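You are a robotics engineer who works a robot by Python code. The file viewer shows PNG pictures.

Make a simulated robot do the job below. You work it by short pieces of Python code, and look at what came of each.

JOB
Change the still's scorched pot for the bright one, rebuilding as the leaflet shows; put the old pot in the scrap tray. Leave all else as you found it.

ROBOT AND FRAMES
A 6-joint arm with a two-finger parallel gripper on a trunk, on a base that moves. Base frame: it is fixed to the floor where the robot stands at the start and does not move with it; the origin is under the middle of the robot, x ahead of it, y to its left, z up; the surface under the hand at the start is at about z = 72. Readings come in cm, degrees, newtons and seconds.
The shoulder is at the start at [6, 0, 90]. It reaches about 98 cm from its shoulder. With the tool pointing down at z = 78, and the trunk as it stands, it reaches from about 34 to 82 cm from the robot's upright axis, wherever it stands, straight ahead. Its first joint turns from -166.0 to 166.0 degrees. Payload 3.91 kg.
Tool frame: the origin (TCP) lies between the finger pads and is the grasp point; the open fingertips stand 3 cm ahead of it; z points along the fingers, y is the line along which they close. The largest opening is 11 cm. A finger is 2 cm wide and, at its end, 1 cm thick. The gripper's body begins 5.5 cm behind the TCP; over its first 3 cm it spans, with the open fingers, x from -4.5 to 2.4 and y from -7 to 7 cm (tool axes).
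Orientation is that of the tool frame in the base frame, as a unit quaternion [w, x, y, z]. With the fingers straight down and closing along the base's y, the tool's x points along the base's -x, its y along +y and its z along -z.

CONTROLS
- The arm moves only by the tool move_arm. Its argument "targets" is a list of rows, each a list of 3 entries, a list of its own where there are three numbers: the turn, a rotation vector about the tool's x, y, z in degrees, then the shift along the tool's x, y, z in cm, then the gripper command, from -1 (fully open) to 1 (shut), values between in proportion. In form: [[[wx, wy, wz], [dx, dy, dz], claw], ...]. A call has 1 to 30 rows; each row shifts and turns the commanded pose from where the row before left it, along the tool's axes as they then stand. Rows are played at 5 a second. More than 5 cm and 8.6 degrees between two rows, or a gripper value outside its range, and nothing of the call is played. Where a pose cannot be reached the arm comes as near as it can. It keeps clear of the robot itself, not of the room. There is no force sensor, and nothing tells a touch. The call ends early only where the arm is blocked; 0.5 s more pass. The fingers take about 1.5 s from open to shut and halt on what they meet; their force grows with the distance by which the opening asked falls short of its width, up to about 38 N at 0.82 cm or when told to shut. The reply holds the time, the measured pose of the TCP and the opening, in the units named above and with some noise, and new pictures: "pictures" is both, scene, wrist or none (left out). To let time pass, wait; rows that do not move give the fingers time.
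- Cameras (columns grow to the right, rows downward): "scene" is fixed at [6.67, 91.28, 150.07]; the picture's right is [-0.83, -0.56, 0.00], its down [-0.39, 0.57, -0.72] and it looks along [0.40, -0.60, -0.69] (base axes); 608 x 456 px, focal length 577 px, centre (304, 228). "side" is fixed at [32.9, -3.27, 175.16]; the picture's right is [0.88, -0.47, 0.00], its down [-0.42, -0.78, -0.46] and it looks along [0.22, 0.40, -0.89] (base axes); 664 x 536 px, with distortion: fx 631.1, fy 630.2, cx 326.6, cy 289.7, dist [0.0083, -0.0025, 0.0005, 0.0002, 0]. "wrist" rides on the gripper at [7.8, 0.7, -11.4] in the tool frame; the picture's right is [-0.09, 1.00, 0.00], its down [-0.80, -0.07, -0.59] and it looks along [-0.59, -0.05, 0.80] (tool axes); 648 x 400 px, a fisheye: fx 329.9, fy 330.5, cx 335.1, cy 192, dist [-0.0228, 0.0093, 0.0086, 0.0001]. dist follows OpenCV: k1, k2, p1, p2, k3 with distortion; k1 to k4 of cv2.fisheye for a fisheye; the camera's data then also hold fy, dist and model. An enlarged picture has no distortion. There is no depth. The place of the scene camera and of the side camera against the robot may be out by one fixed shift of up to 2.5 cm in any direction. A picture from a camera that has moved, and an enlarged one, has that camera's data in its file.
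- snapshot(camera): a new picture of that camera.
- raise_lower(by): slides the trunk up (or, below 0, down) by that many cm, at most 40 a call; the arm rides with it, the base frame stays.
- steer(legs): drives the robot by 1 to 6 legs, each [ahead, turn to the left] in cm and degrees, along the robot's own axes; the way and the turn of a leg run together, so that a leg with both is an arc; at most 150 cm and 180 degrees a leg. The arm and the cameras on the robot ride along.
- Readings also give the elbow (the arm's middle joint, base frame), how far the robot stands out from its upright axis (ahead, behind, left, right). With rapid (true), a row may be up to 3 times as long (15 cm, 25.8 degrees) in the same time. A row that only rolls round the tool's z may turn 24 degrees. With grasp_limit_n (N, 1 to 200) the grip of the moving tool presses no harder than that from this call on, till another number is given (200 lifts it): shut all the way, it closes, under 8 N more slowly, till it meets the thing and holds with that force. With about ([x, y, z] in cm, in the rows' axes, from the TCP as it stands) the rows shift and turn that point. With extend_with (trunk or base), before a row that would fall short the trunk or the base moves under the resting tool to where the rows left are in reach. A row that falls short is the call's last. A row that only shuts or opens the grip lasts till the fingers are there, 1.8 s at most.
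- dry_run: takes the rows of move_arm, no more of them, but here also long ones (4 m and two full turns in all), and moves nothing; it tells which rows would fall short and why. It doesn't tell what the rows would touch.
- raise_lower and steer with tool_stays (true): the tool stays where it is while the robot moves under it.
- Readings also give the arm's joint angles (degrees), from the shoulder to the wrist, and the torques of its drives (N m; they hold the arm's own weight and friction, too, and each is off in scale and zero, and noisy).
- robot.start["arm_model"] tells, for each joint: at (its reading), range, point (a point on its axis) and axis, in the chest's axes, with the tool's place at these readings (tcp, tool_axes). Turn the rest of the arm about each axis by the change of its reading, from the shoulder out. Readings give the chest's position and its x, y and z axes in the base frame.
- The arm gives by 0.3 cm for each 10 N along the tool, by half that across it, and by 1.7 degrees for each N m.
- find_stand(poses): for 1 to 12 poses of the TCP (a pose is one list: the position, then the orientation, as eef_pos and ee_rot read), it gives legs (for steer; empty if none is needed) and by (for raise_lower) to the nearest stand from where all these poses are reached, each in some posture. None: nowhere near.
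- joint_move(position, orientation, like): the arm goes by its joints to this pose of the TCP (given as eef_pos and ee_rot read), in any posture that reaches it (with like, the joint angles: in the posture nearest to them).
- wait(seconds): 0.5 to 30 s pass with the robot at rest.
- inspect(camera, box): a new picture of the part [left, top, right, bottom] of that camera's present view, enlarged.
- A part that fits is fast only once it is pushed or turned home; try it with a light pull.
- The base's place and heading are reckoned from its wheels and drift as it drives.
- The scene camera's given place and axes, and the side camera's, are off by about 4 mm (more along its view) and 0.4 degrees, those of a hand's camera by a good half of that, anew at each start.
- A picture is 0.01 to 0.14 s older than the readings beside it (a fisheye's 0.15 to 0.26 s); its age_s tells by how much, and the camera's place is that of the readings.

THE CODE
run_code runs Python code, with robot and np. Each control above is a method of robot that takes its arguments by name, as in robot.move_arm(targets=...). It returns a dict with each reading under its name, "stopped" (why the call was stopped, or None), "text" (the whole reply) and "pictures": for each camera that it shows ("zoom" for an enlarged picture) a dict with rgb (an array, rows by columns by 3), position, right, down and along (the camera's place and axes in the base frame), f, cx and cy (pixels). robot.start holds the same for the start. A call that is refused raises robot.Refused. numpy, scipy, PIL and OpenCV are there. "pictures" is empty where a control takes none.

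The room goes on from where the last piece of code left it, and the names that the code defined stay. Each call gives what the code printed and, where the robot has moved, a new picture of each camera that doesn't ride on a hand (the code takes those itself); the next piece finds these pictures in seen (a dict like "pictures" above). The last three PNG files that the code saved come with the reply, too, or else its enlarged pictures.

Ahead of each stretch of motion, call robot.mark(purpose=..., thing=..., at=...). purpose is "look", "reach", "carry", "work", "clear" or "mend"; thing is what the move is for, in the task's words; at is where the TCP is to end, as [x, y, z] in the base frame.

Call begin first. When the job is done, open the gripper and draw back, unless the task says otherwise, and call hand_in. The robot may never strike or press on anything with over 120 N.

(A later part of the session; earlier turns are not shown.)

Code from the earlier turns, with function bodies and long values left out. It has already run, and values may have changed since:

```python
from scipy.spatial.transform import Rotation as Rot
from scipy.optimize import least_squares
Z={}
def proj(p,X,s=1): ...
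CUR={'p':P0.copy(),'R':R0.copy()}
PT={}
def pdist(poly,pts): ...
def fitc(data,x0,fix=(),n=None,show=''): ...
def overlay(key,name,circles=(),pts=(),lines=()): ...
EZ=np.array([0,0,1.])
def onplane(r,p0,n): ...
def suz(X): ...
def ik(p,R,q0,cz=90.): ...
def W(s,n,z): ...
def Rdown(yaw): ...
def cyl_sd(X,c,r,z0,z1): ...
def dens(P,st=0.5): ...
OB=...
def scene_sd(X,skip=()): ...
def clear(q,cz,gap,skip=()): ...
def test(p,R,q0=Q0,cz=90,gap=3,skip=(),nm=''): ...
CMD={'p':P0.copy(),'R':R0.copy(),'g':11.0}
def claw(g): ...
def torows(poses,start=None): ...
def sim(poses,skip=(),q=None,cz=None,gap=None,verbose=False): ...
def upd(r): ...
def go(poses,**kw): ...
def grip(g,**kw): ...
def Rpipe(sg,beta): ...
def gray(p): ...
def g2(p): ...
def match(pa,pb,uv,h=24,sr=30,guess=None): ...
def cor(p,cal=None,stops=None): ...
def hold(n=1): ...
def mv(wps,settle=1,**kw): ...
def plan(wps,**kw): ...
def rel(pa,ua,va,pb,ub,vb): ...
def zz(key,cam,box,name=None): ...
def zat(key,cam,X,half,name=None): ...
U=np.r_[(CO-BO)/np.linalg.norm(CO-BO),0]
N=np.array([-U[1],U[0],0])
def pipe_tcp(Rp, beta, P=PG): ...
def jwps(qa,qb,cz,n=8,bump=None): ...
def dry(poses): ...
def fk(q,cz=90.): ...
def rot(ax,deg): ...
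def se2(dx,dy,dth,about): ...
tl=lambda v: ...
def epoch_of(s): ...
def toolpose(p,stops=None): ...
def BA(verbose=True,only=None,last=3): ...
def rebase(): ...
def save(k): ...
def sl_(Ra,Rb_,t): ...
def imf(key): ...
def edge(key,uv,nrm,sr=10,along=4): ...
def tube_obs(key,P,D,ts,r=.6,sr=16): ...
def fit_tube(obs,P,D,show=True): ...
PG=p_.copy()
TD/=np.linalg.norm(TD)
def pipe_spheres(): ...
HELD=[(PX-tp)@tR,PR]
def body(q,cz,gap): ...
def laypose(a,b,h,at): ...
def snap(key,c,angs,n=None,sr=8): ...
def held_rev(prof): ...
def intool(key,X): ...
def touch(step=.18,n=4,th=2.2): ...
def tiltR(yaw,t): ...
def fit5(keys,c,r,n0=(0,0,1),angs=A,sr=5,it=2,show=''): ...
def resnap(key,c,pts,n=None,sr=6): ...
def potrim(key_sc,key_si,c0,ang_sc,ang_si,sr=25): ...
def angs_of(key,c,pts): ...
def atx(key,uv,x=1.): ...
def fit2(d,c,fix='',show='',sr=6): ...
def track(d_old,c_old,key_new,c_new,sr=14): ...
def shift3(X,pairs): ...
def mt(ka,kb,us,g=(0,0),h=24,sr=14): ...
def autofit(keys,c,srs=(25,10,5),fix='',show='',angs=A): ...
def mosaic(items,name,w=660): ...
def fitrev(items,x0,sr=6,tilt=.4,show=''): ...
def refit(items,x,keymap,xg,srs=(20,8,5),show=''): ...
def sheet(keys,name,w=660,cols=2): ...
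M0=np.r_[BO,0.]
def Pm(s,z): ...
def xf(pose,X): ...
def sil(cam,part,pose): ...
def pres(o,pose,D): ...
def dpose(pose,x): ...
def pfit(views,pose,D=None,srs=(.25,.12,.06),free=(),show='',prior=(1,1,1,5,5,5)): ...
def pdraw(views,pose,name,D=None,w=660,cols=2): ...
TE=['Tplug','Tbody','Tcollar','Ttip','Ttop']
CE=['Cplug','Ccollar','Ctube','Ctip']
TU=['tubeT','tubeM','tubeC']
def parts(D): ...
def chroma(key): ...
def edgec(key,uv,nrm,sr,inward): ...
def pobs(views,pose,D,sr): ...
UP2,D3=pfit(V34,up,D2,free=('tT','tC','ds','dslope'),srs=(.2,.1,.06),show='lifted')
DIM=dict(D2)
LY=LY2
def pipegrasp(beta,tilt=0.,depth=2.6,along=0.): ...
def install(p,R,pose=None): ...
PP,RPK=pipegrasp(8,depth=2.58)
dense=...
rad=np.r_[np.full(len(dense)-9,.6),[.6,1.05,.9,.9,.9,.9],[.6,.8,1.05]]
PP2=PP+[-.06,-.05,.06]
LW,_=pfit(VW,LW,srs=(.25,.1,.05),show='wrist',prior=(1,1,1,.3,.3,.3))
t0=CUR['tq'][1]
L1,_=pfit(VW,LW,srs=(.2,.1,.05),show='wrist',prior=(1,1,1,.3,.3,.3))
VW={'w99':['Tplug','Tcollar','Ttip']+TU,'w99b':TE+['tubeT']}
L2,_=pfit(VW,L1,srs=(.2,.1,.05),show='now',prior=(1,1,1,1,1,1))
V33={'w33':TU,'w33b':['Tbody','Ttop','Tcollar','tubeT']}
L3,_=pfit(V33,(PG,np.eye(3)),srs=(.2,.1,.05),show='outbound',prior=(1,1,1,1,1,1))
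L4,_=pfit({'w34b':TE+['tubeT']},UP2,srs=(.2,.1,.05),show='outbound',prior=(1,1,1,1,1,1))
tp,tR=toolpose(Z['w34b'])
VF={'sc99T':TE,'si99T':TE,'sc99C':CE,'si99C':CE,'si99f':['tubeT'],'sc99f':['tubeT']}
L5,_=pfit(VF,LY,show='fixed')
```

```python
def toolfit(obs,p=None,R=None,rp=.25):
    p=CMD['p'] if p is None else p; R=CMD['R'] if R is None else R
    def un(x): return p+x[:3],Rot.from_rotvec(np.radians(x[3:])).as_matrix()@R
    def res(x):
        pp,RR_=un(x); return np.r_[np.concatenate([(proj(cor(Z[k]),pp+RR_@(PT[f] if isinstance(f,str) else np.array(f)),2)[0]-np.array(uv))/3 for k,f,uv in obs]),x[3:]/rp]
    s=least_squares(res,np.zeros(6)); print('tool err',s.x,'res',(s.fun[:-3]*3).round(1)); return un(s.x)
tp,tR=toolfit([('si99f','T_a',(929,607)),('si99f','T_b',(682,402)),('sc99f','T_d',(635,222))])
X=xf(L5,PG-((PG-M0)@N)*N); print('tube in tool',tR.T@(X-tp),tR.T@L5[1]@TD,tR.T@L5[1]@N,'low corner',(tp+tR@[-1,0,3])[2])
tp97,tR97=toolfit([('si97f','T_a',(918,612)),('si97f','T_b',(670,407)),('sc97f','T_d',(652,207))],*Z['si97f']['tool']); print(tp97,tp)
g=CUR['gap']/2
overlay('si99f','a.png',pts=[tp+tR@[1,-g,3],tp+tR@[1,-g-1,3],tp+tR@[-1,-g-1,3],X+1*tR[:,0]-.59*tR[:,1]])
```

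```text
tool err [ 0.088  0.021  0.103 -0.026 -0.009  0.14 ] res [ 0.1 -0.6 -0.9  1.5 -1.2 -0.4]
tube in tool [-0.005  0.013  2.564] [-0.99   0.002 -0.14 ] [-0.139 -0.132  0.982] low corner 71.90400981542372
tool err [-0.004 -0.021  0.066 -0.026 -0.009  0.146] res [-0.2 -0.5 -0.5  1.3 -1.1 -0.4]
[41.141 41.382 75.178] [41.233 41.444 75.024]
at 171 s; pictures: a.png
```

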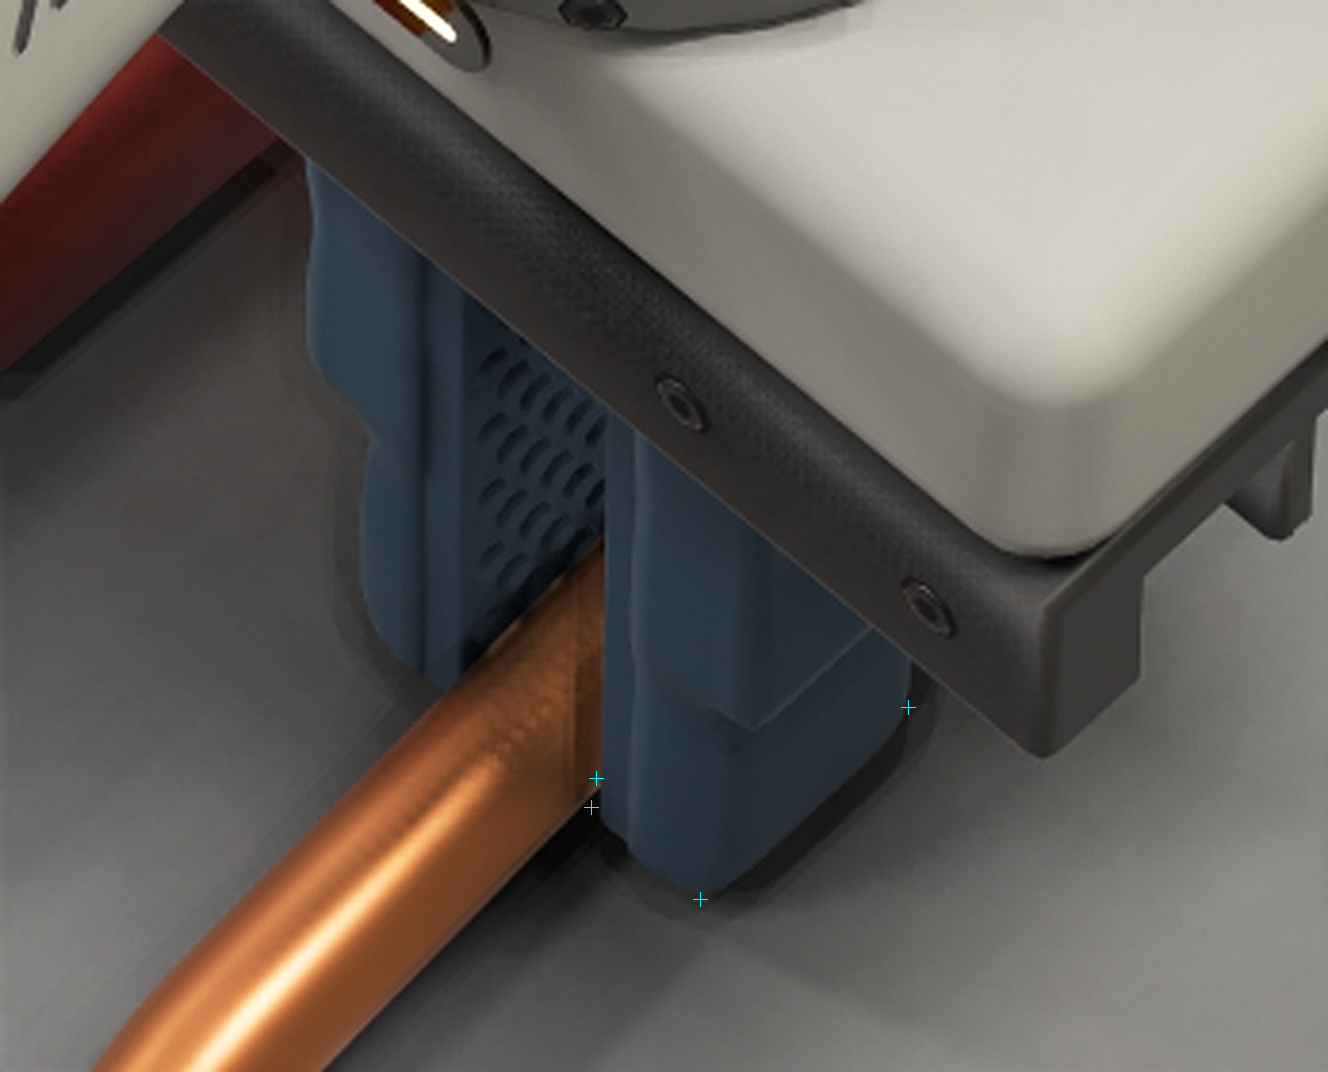

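```python
PI,RI=install(tp,tR,L5); print(PI,RI[:,2])
INH=(tR.T@(L5[0]-tp),tR.T@L5[1])
PIPE_HELD=[(dense-PI)@RI,rad]; HELD[:]=PIPE_HELD; OB.pop('pipe_down',None)
p0=CMD['p'].copy()
wps2=[dict(p=p0+[0,0,11],R=RPK,v=3,b=5),dict(p=W(-19,5,106),R=sl_(RI,RPK,.8),v=4,b=8),dict(p=W(-6,0,122),R=sl_(RI,RPK,.4),v=3.5,b=6),dict(p=PI+[0,0,7.5],R=RI,v=3,b=3),dict(p=PI+[0,0,2.2],R=RI,v=1.5)]
pl2=plan(wps2); sim(pl2,gap=1.2); print(dry(pl2))
robot.mark(purpose='carry',thing='pipe',at=PI.tolist())
go(pl2[:3])
zz('w100b','wrist',[160,0,400,30],'a.png')
print([m[3]-m[2] for m in mt('w99b','w100b',[(560,370),(330,440),(125,480),(800,100)],h=40)])
```

```text
[ 41.4    10.834 108.579] [0.887 0.429 0.172]
29 rows; q min [-41. -15.   0.  73.   3.  34. -50.] max [ -4.  48.   0. 140. 154.  75.  29.] max dq [ 3.  4.  0.  5. 15.  4. 12.] end [ -4.  -9.   0. 140. 154.  55. -50.]
   [(0.7, 'table', 'held', 0), (0.8, 'cooler', 'held', 28), (1.1, 'head', 'held', 28), (2.9, 'oldpot', 'body', 0), (5.2, 'ring', 'held', 0)]
every row is in reach
t 171.8 stopped None pos [41.51 41.59 80.92] err [0.365 0.167 0.07 ] rot err [-0.06  0.13  0.14] gap 1.08 
  q [-41.   44.3   0.   73.2   3.3  71.3  18.2] cz 88.89 tq [ -1.18 -35.02  -0.08  -6.51   0.     0.42   0.36]
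[array([-5,  3]), array([-5,  4]), array([-4,  5]), array([-8,  0])]
at 172 s; pictures: scene, side, a.png
```

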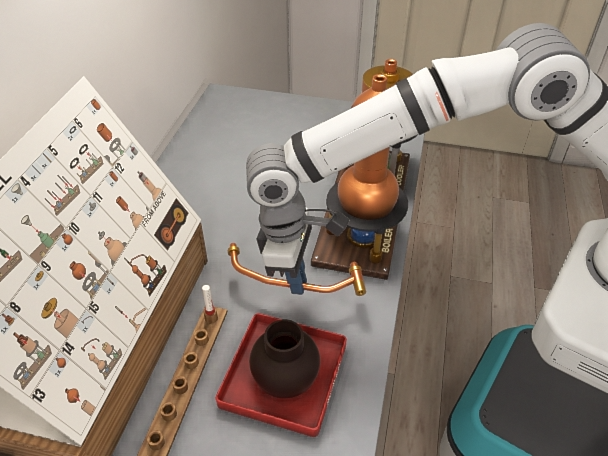

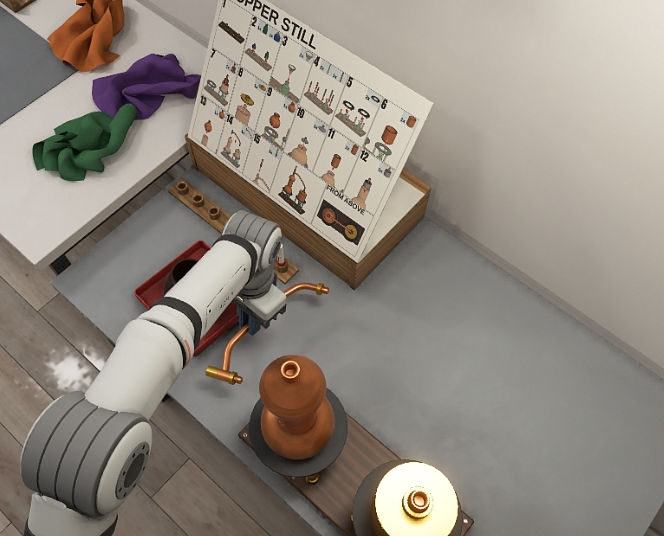

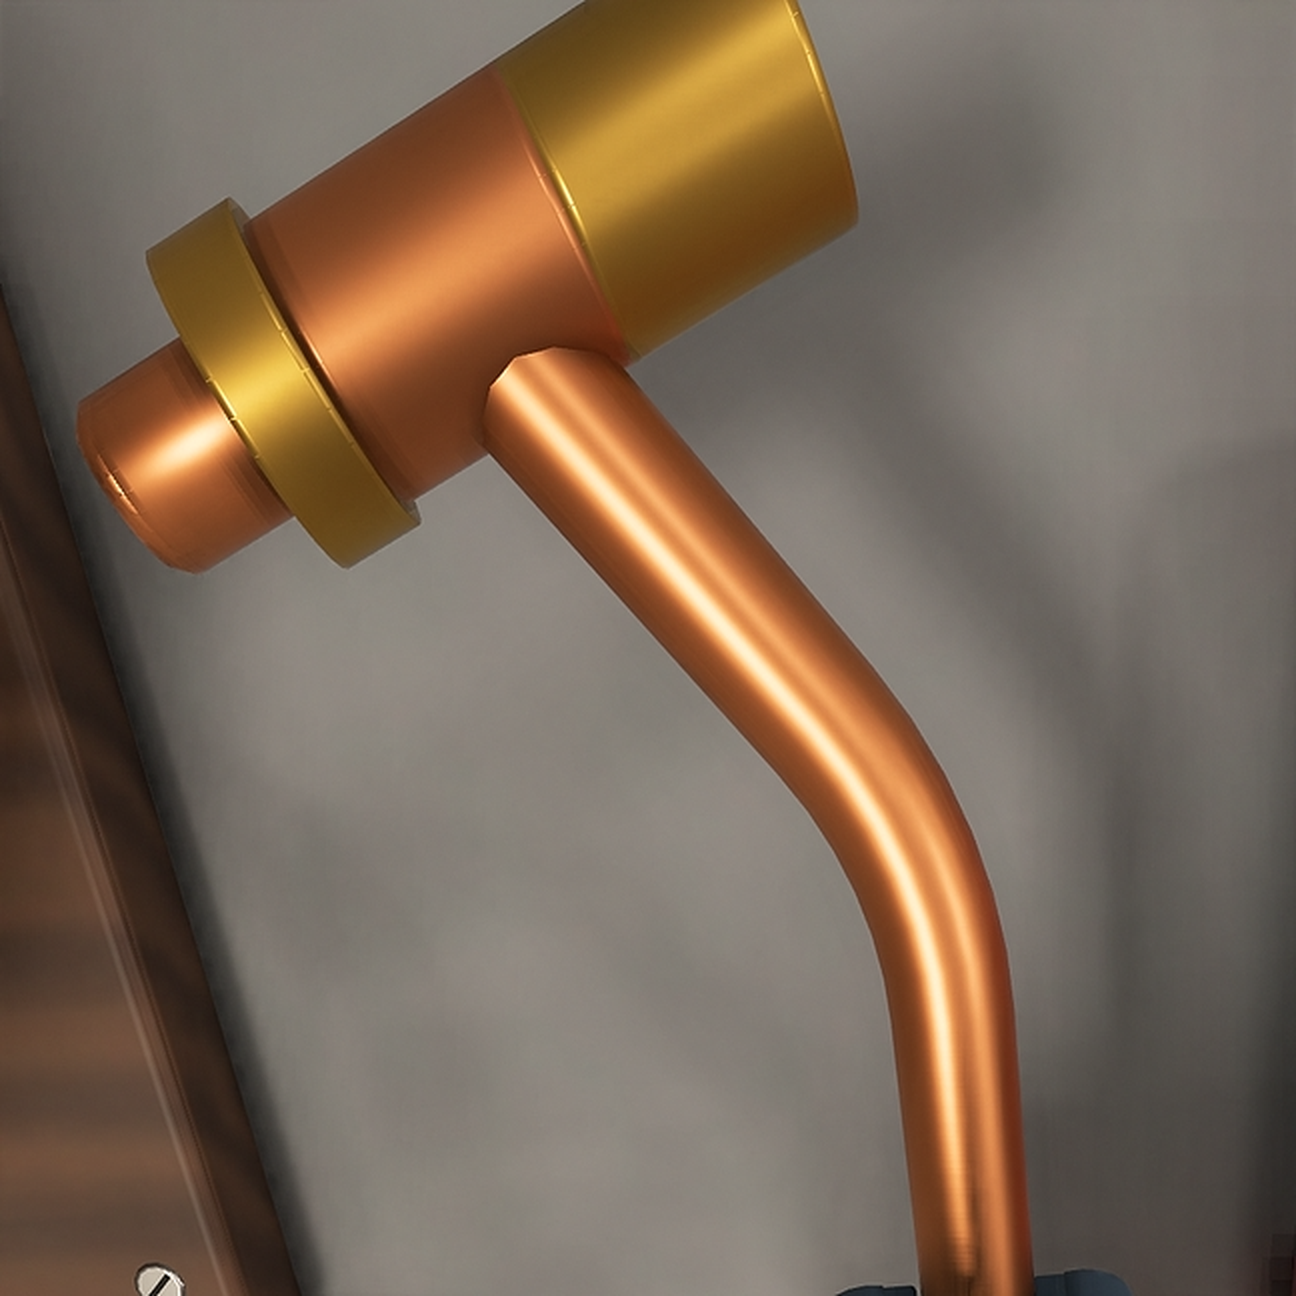

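```python
go(pl2[3:]+[pl2[-1]]*2)
def pipepics(n):
    zz(f'w{n}b','wrist',[120,0,400,60]); 
    zat(f'sc{n}T','scene',(40.17,21.1,109.8),34); zat(f'sc{n}C','scene',(47.3,2.42,101),20)
    zat(f'si{n}T','side',(40.17,21.1,111),26); zat(f'si{n}C','side',(47.3,2.42,101.5),24); zat(f'si{n}M','side',PG+[0,0,1.5],50)
    return [f'w{n}b',f'sc{n}T',f'sc{n}C',f'si{n}T',f'si{n}C',f'si{n}M']
ks=pipepics(101)
PE=(CMD['p']+CMD['R']@INH[0],CMD['R']@INH[1])
def pviews(n): return {f'sc{n}T':TE,f'sc{n}C':['Cplug','Ccollar','Ctip'],f'si{n}T':['Tbody','Ttop'],f'si{n}C':['Ctube'],f'si{n}M':['tubeT','tubeC'],f'w{n}b':TE+['tubeT']}
pdraw(pviews(101),PE,'a.png')
```

```text
t 177.4 stopped None pos [ 41.68  11.06 111.04] err [0.28  0.226 0.261] rot err [-0.18  0.3   0.22] gap 1.08 
  q [ -4.4  -8.5   0.  139.9 153.8  54.6 -50.3] cz 88.89 tq [-0.96 -8.95 -0.39 -6.8   0.33  1.05  0.43]
at 177 s; pictures: scene, side, a.png
```

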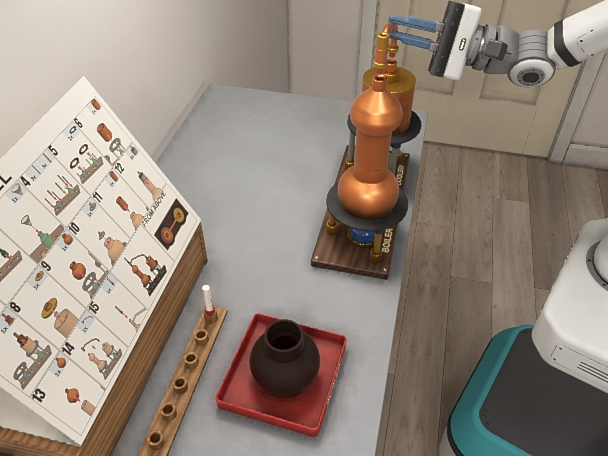

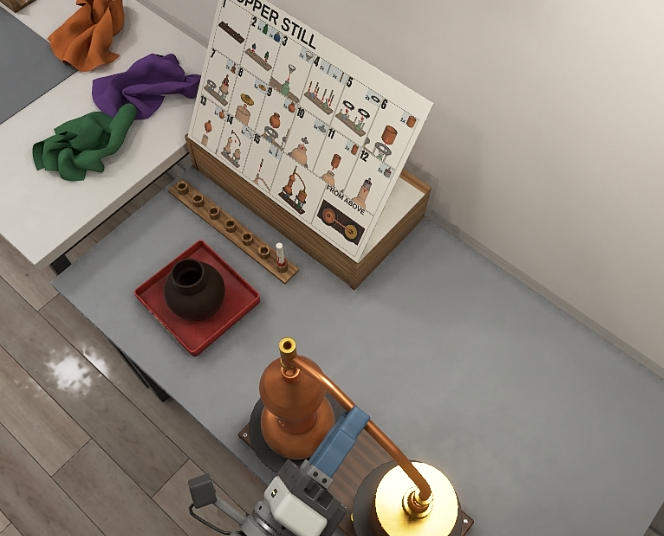

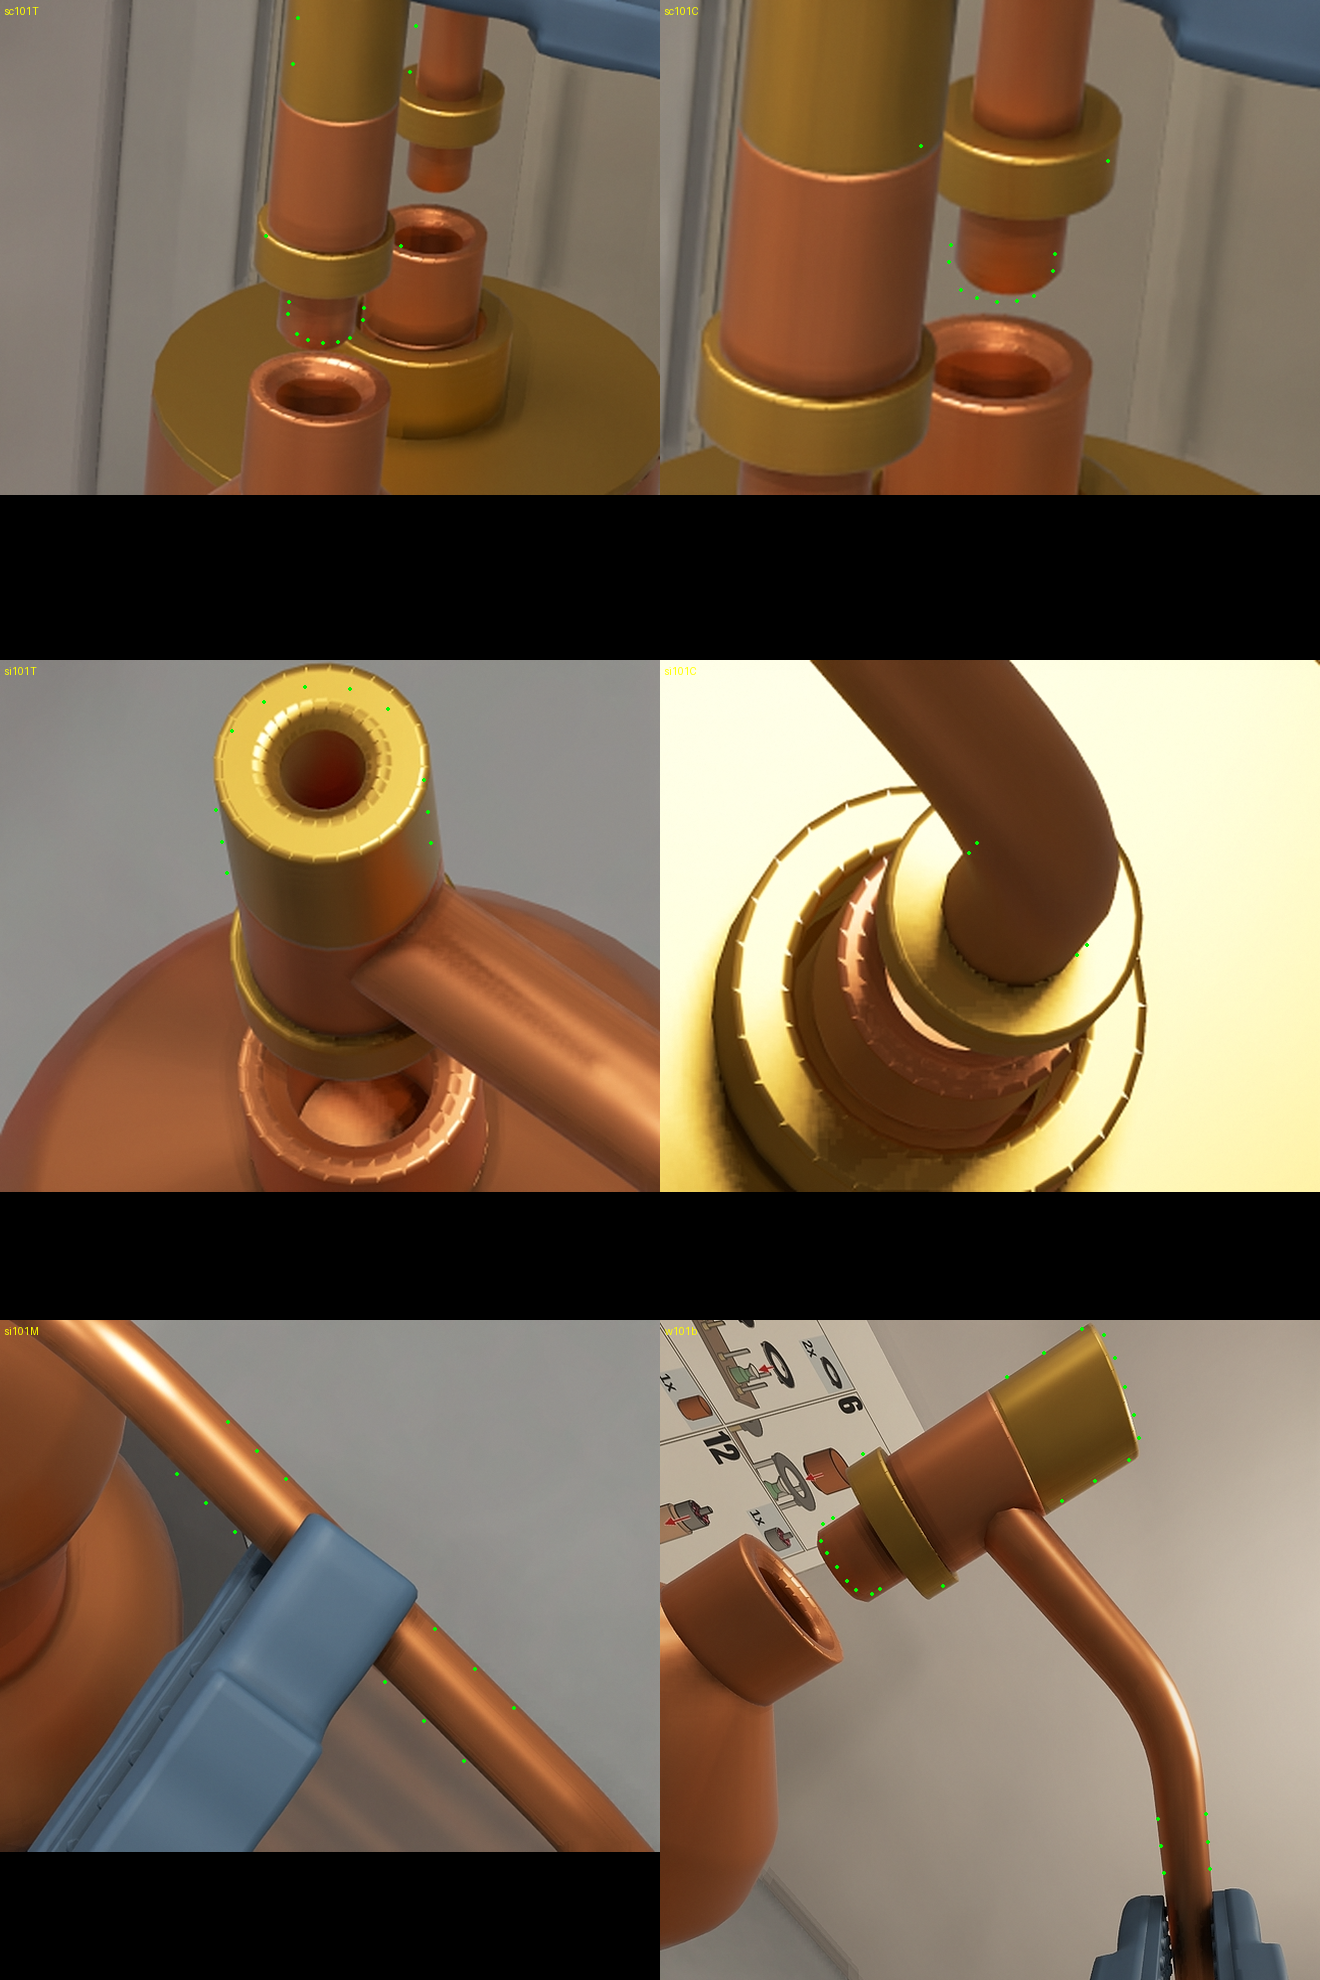

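```python
def pviews(n): return {f'sc{n}T':['Tplug','Tbody','Tcollar'],f'sc{n}C':['Cplug','Ctip','Ctube'],f'si{n}T':['Tbody','Ttop'],f'si{n}M':['tubeT','tubeC'],f'sc{n}U':['Tbody','Ttop']}
zat('sc101U','scene',(40.17,21.1,113.5),22)
PE1,_=pfit(pviews(101),dpose(PE,np.array([.1,.08,.05,0,0,.8])),srs=(.25,.12,.06),show='hover')
HS=np.array([40.163,21.10,107.5]); CS=np.array([47.303,2.432,99.73])
def report(pose):
    a,b=xf(pose,Pm(0,DIM['tT'])),xf(pose,Pm(DIM['L'],DIM['tC'])); f=lambda d:np.array([d@U,d@N,d[2]])
    print('T plug (u,n,z)',f(a-HS),' C plug',f(b-CS),' rot about (U,N,Z)',f(np.degrees(Rot.from_matrix(pose[1]).as_rotvec()))); return a,b
report(PE1); report(PE)
pdraw(pviews(101),PE1,'a.png')
cc=xf(PE1,Pm(20.015,100.35)); overlay('si101C','b.png',circles=[[*cc,1.03],[*(cc-[0,0,.62]),1.03],[*CS,1.09]])
```

```text
hover n 55 median cm 0.010 out 3 sd [0.01 0.01 0.01 0.05 0.09 0.05] {}
T plug (u,n,z) [-0.097  0.107  0.995]  C plug [-0.002 -0.094  1.112]  rot about (U,N,Z) [-0.581 -0.491 -0.314]
T plug (u,n,z) [-0.007  0.01   1.04 ]  C plug [ 0.022 -0.002  0.983]  rot about (U,N,Z) [-0. -0.  0.]
at 177 s; pictures: a.png, b.png
```

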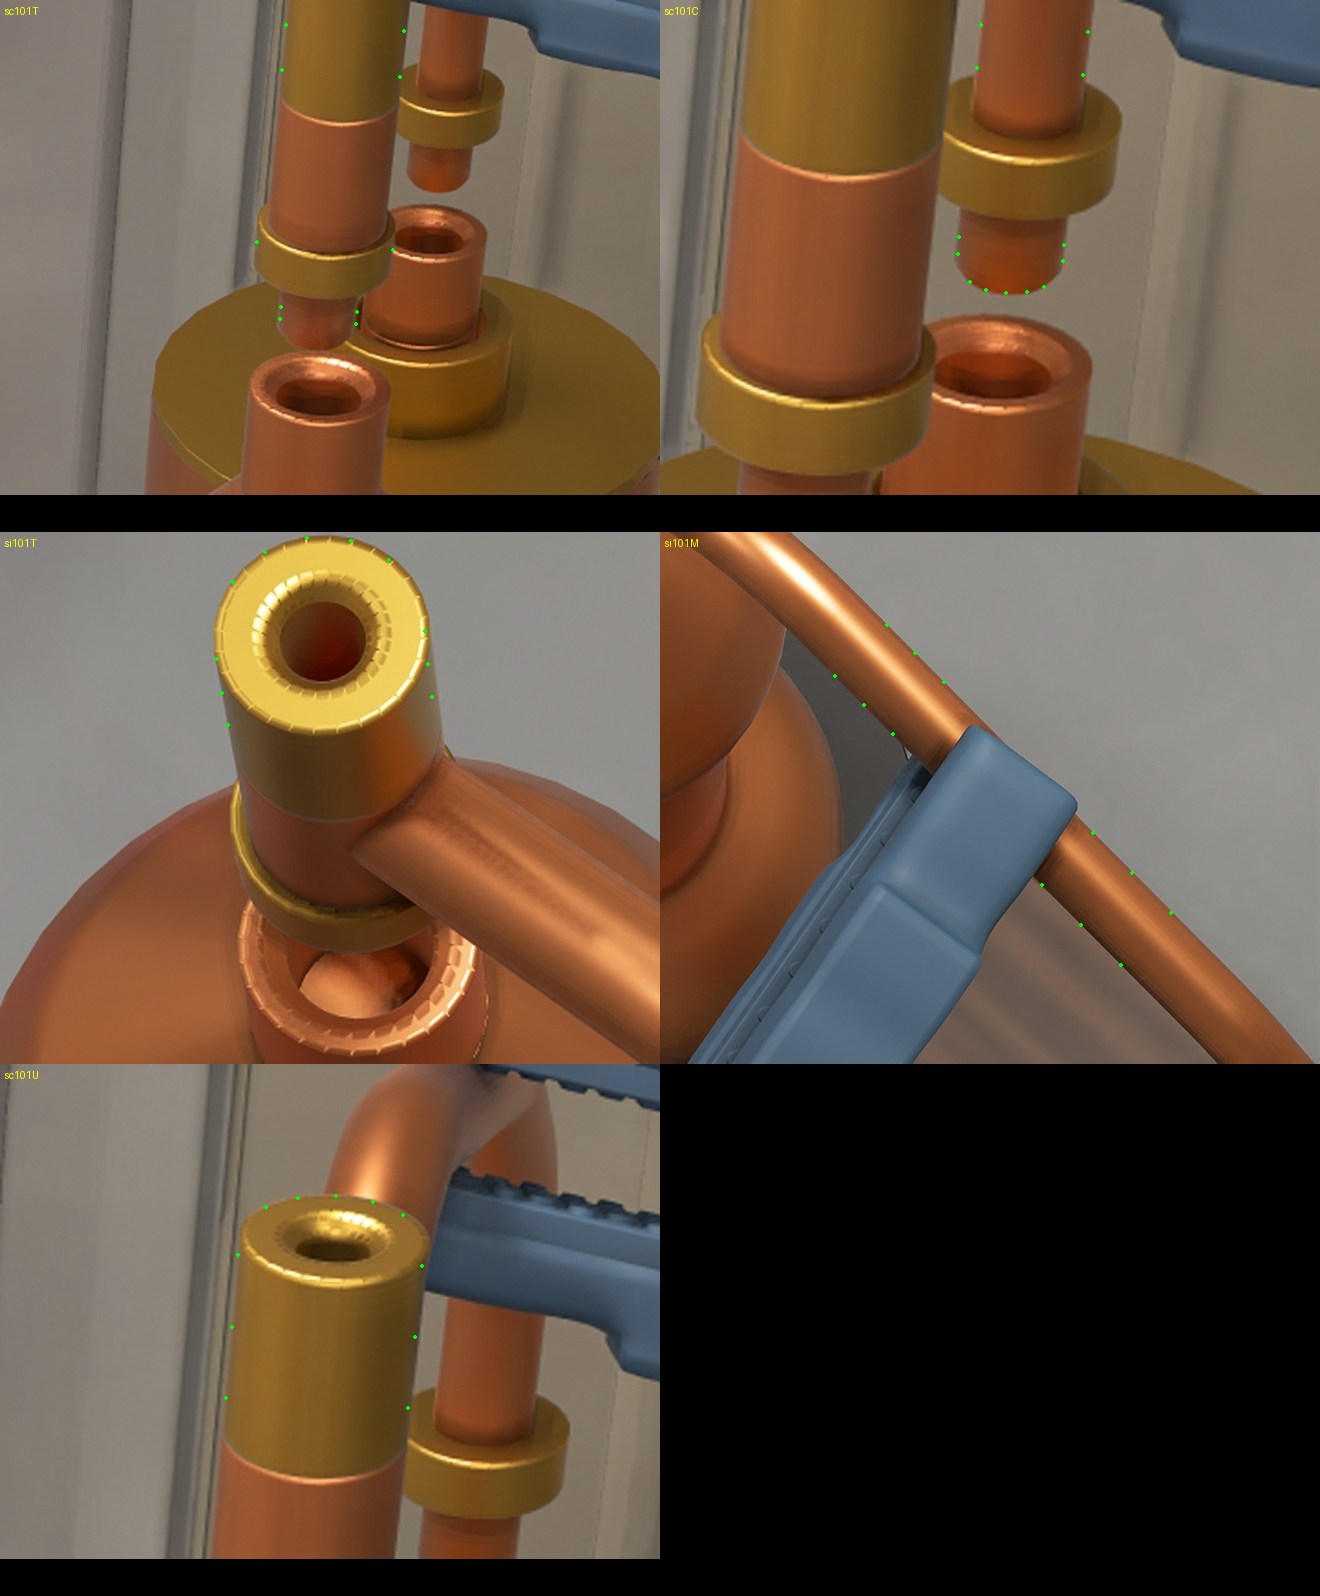

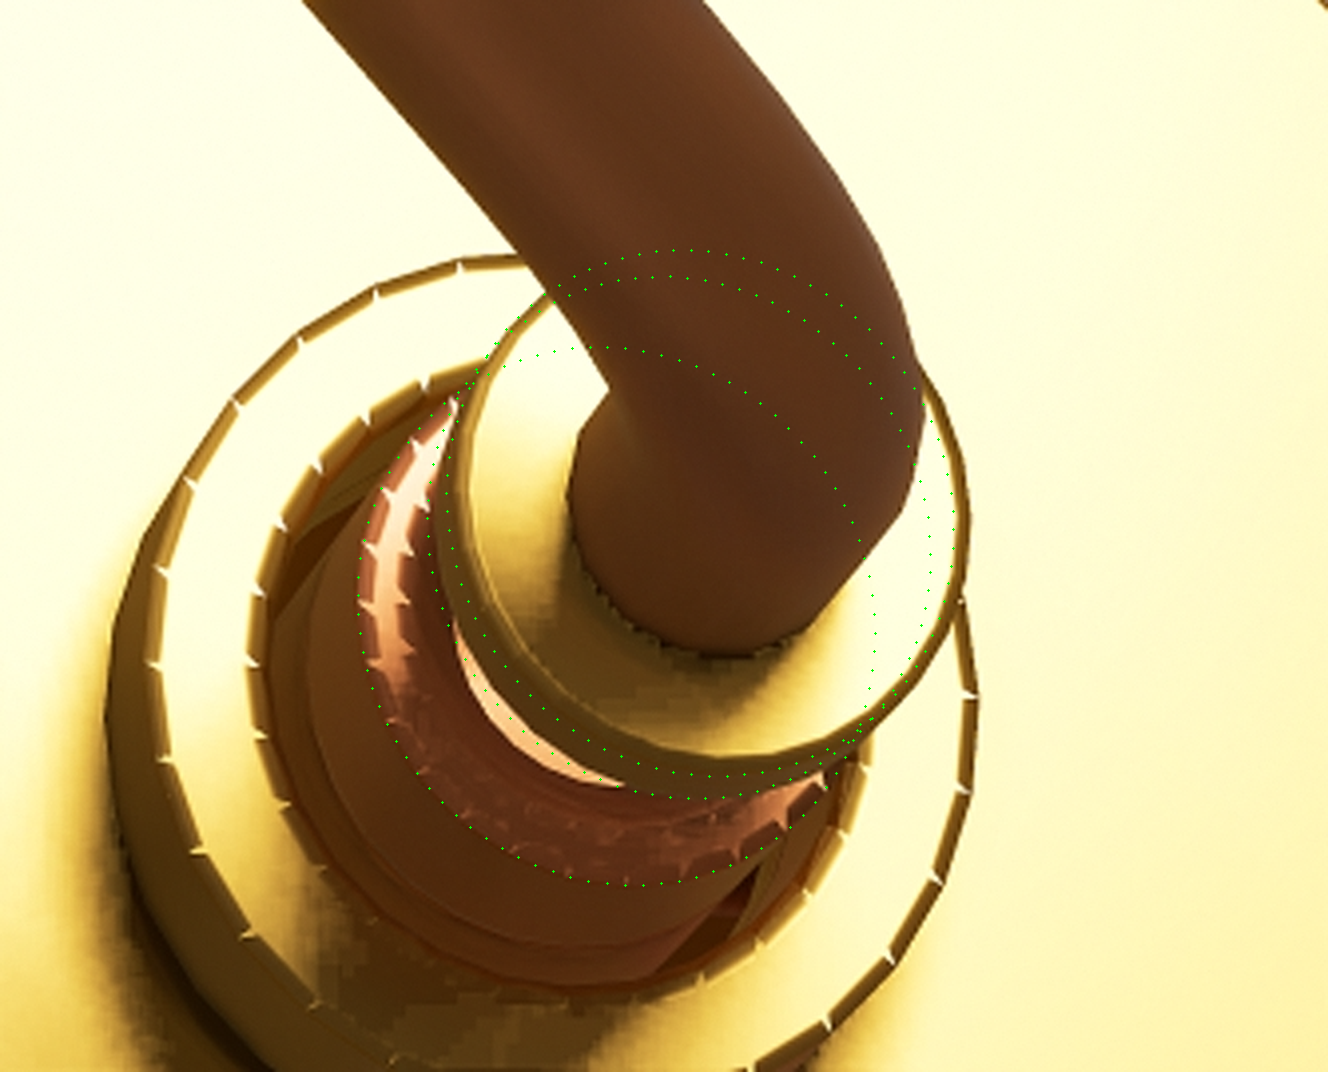

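```python
Rc=PE1[1].T
RI2=Rc@CMD['R']; PI2=PG+Rc@(CMD['p']-PE1[0]); print(PI2-PI)
robot.mark(purpose='carry',thing='pipe',at=PI2.tolist())
t0=CUR['tq'].copy()
go([(PI2+[0,0,z],RI2,0) for z in (1.85,1.45,1.05,.7,.7)]); print(CUR['tq']-t0)
ks=pipepics(102); zat('sc102U','scene',(40.17,21.1,112),22)
V=pviews(102); V['sc102T']=['Tbody','Tcollar']; V['sc102C']=['Ctube']
PE2,_=pfit(V,(PG+[0,0,.7],np.eye(3)),srs=(.2,.1,.06),show='entered'); report(PE2)
V['w102b']=[]; pdraw(V,PE2,'a.png')
```

```text
[-0.016 -0.138 -0.069]
t 178.6 stopped None pos [ 41.81  10.85 109.5 ] err [0.425 0.154 0.29 ] rot err [-0.06  0.41 -0.23] gap 1.08 
  q [ -4.3  -6.7   0.  141.3 154.8  58.2 -51.4] cz 88.89 tq [-0.95 -8.95 -0.01 -6.4   0.36  1.06  0.41]
[ 0.01  0.    0.38  0.4   0.03  0.01 -0.02]
entered n 43 median cm 0.007 out 2 sd [0.01 0.02 0.06 0.26 0.43 0.16] {}
T plug (u,n,z) [ 0.087  0.145 -0.282]  C plug [ 0.246 -0.001  0.005]  rot about (U,N,Z) [ 0.98  -0.982 -0.755]
at 179 s; pictures: scene, side, a.png
```

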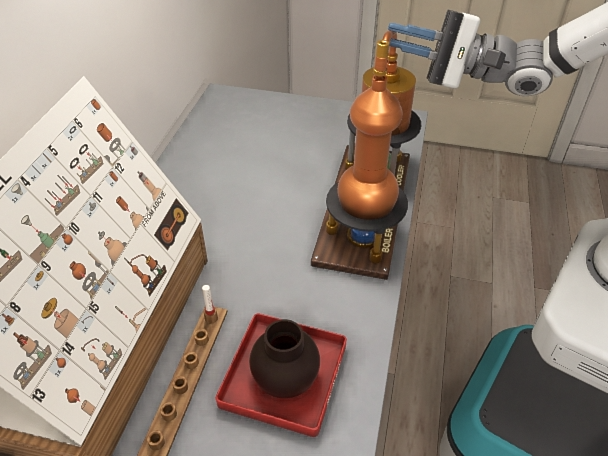

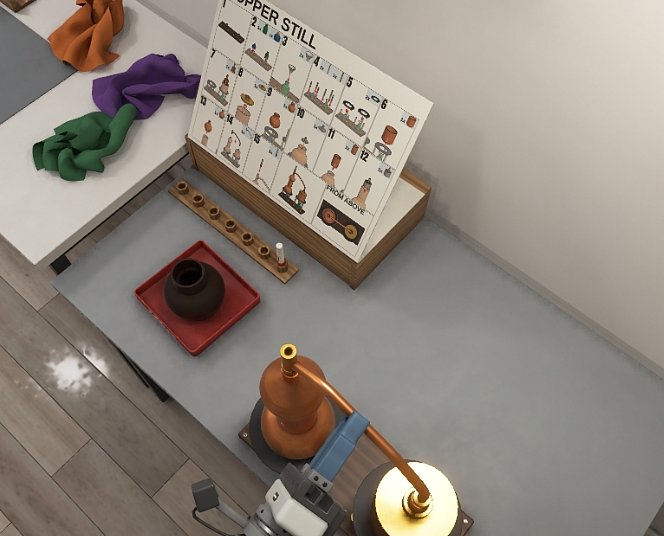

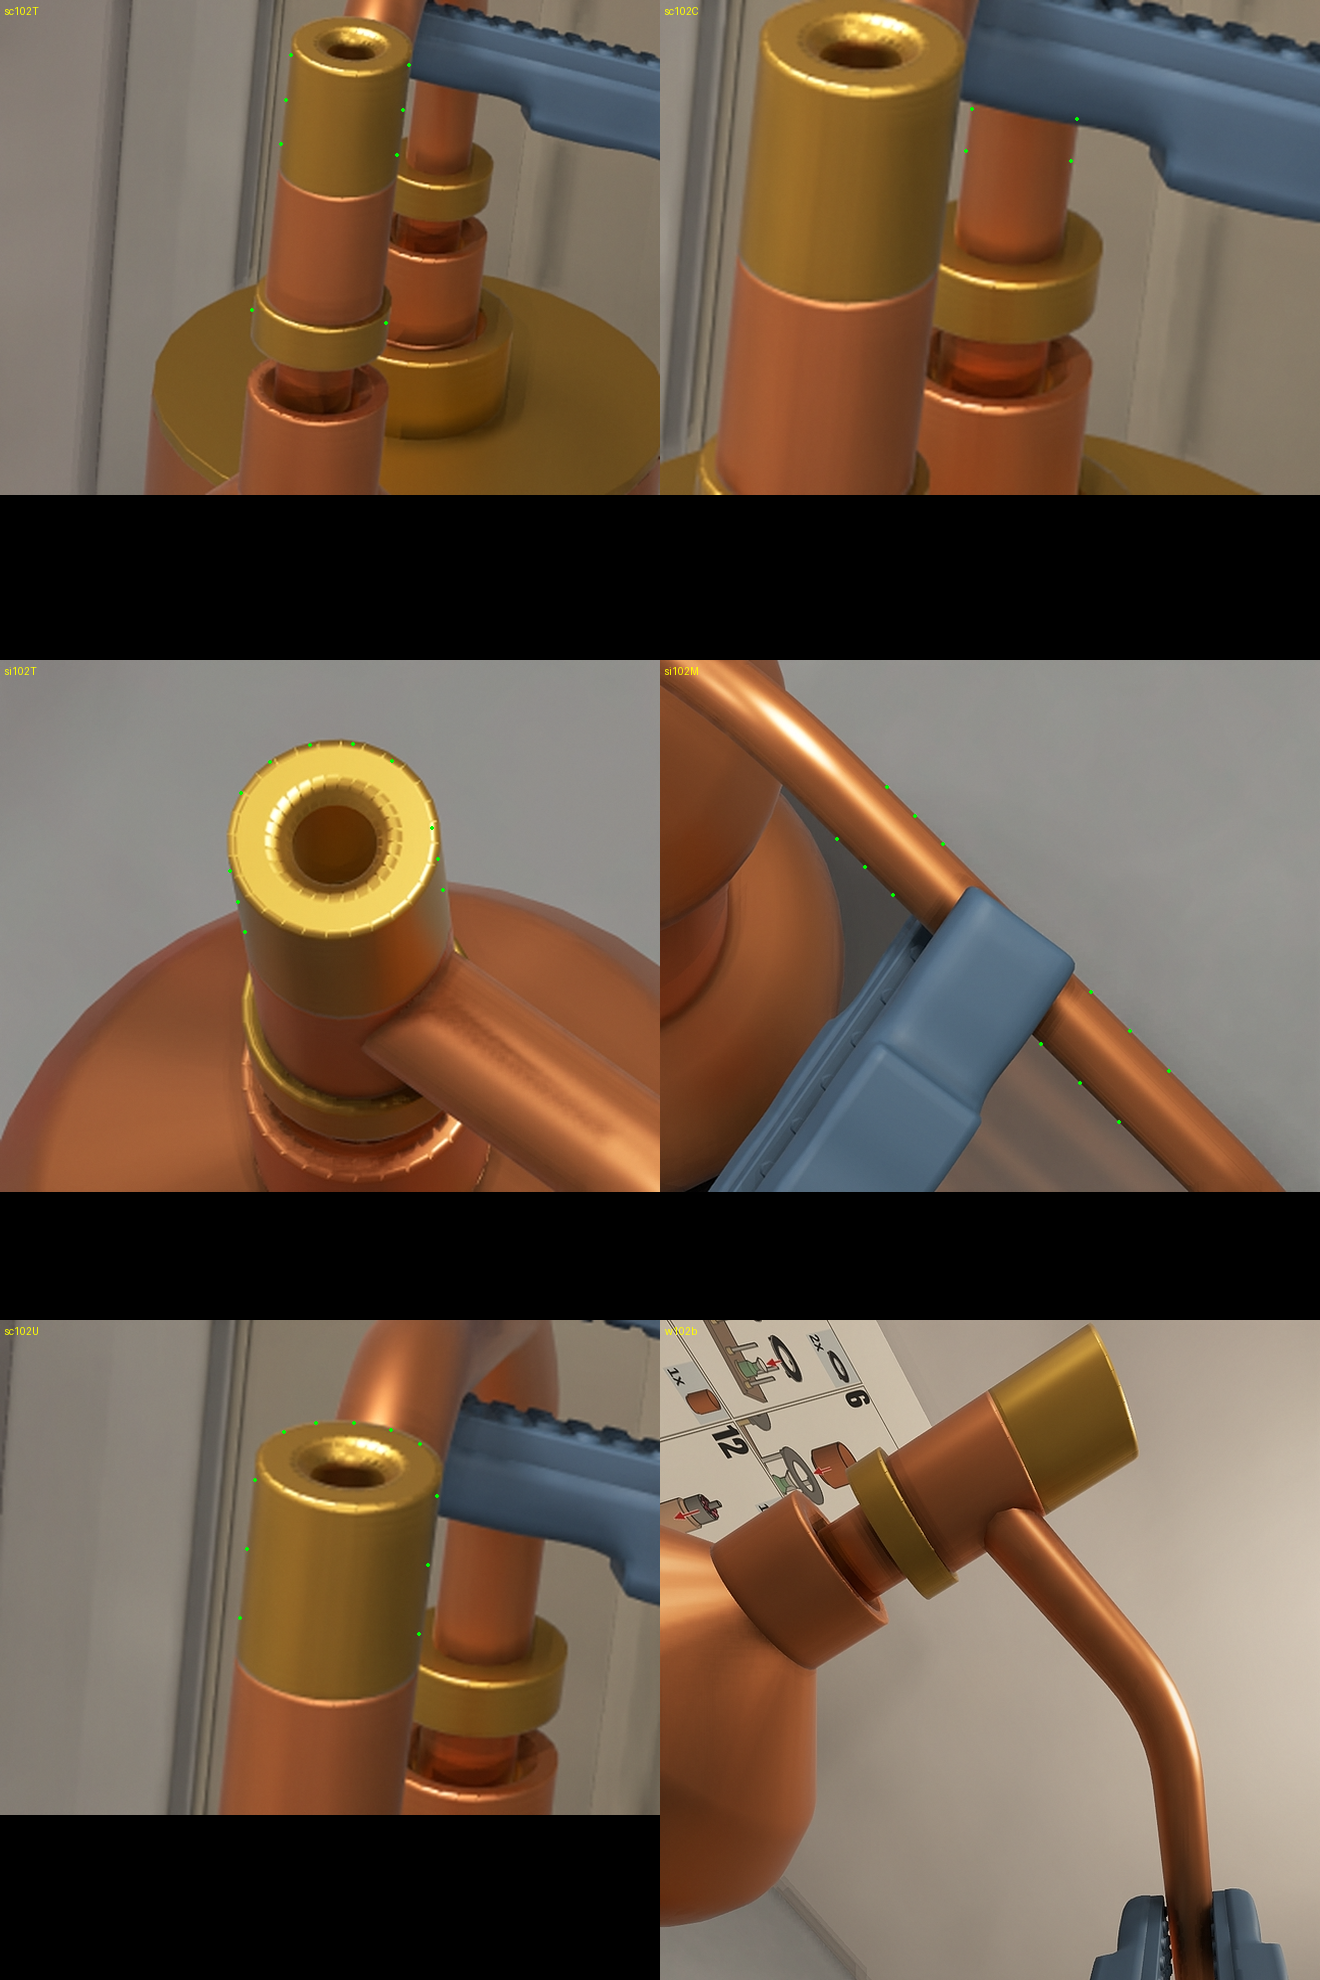

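```python
p0=CMD['p'].copy(); t0=CUR['tq'].copy()
robot.mark(purpose='work',thing='pipe',at=(p0+[0,0,-.85]).tolist())
RI3=rot(U,-.3)@RI2
go([(p0-.05*N+[0,0,-z],RI3,0) for z in (.3,.6,.82,.82)]); print(CUR['tq']-t0)
zat('sc103T','scene',(40.17,21.1,108.6),26,'a.png'); zz('w103b','wrist',[120,0,400,60],'b.png')
```

```text
t 179.4 stopped None pos [ 41.41  10.96 108.69] err [0.072 0.282 0.3  ] rot err [ 0.01 -0.27 -0.08] gap 1.08 
  q [ -4.3  -5.9   0.  142.2 155.4  59.9 -52.5] cz 88.9 tq [-0.67 -7.46  0.04 -5.48  0.21  0.89  0.46]
[ 0.28  1.49  0.05  0.92 -0.15 -0.17  0.05]
at 179 s; pictures: scene, side, a.png, b.png
```

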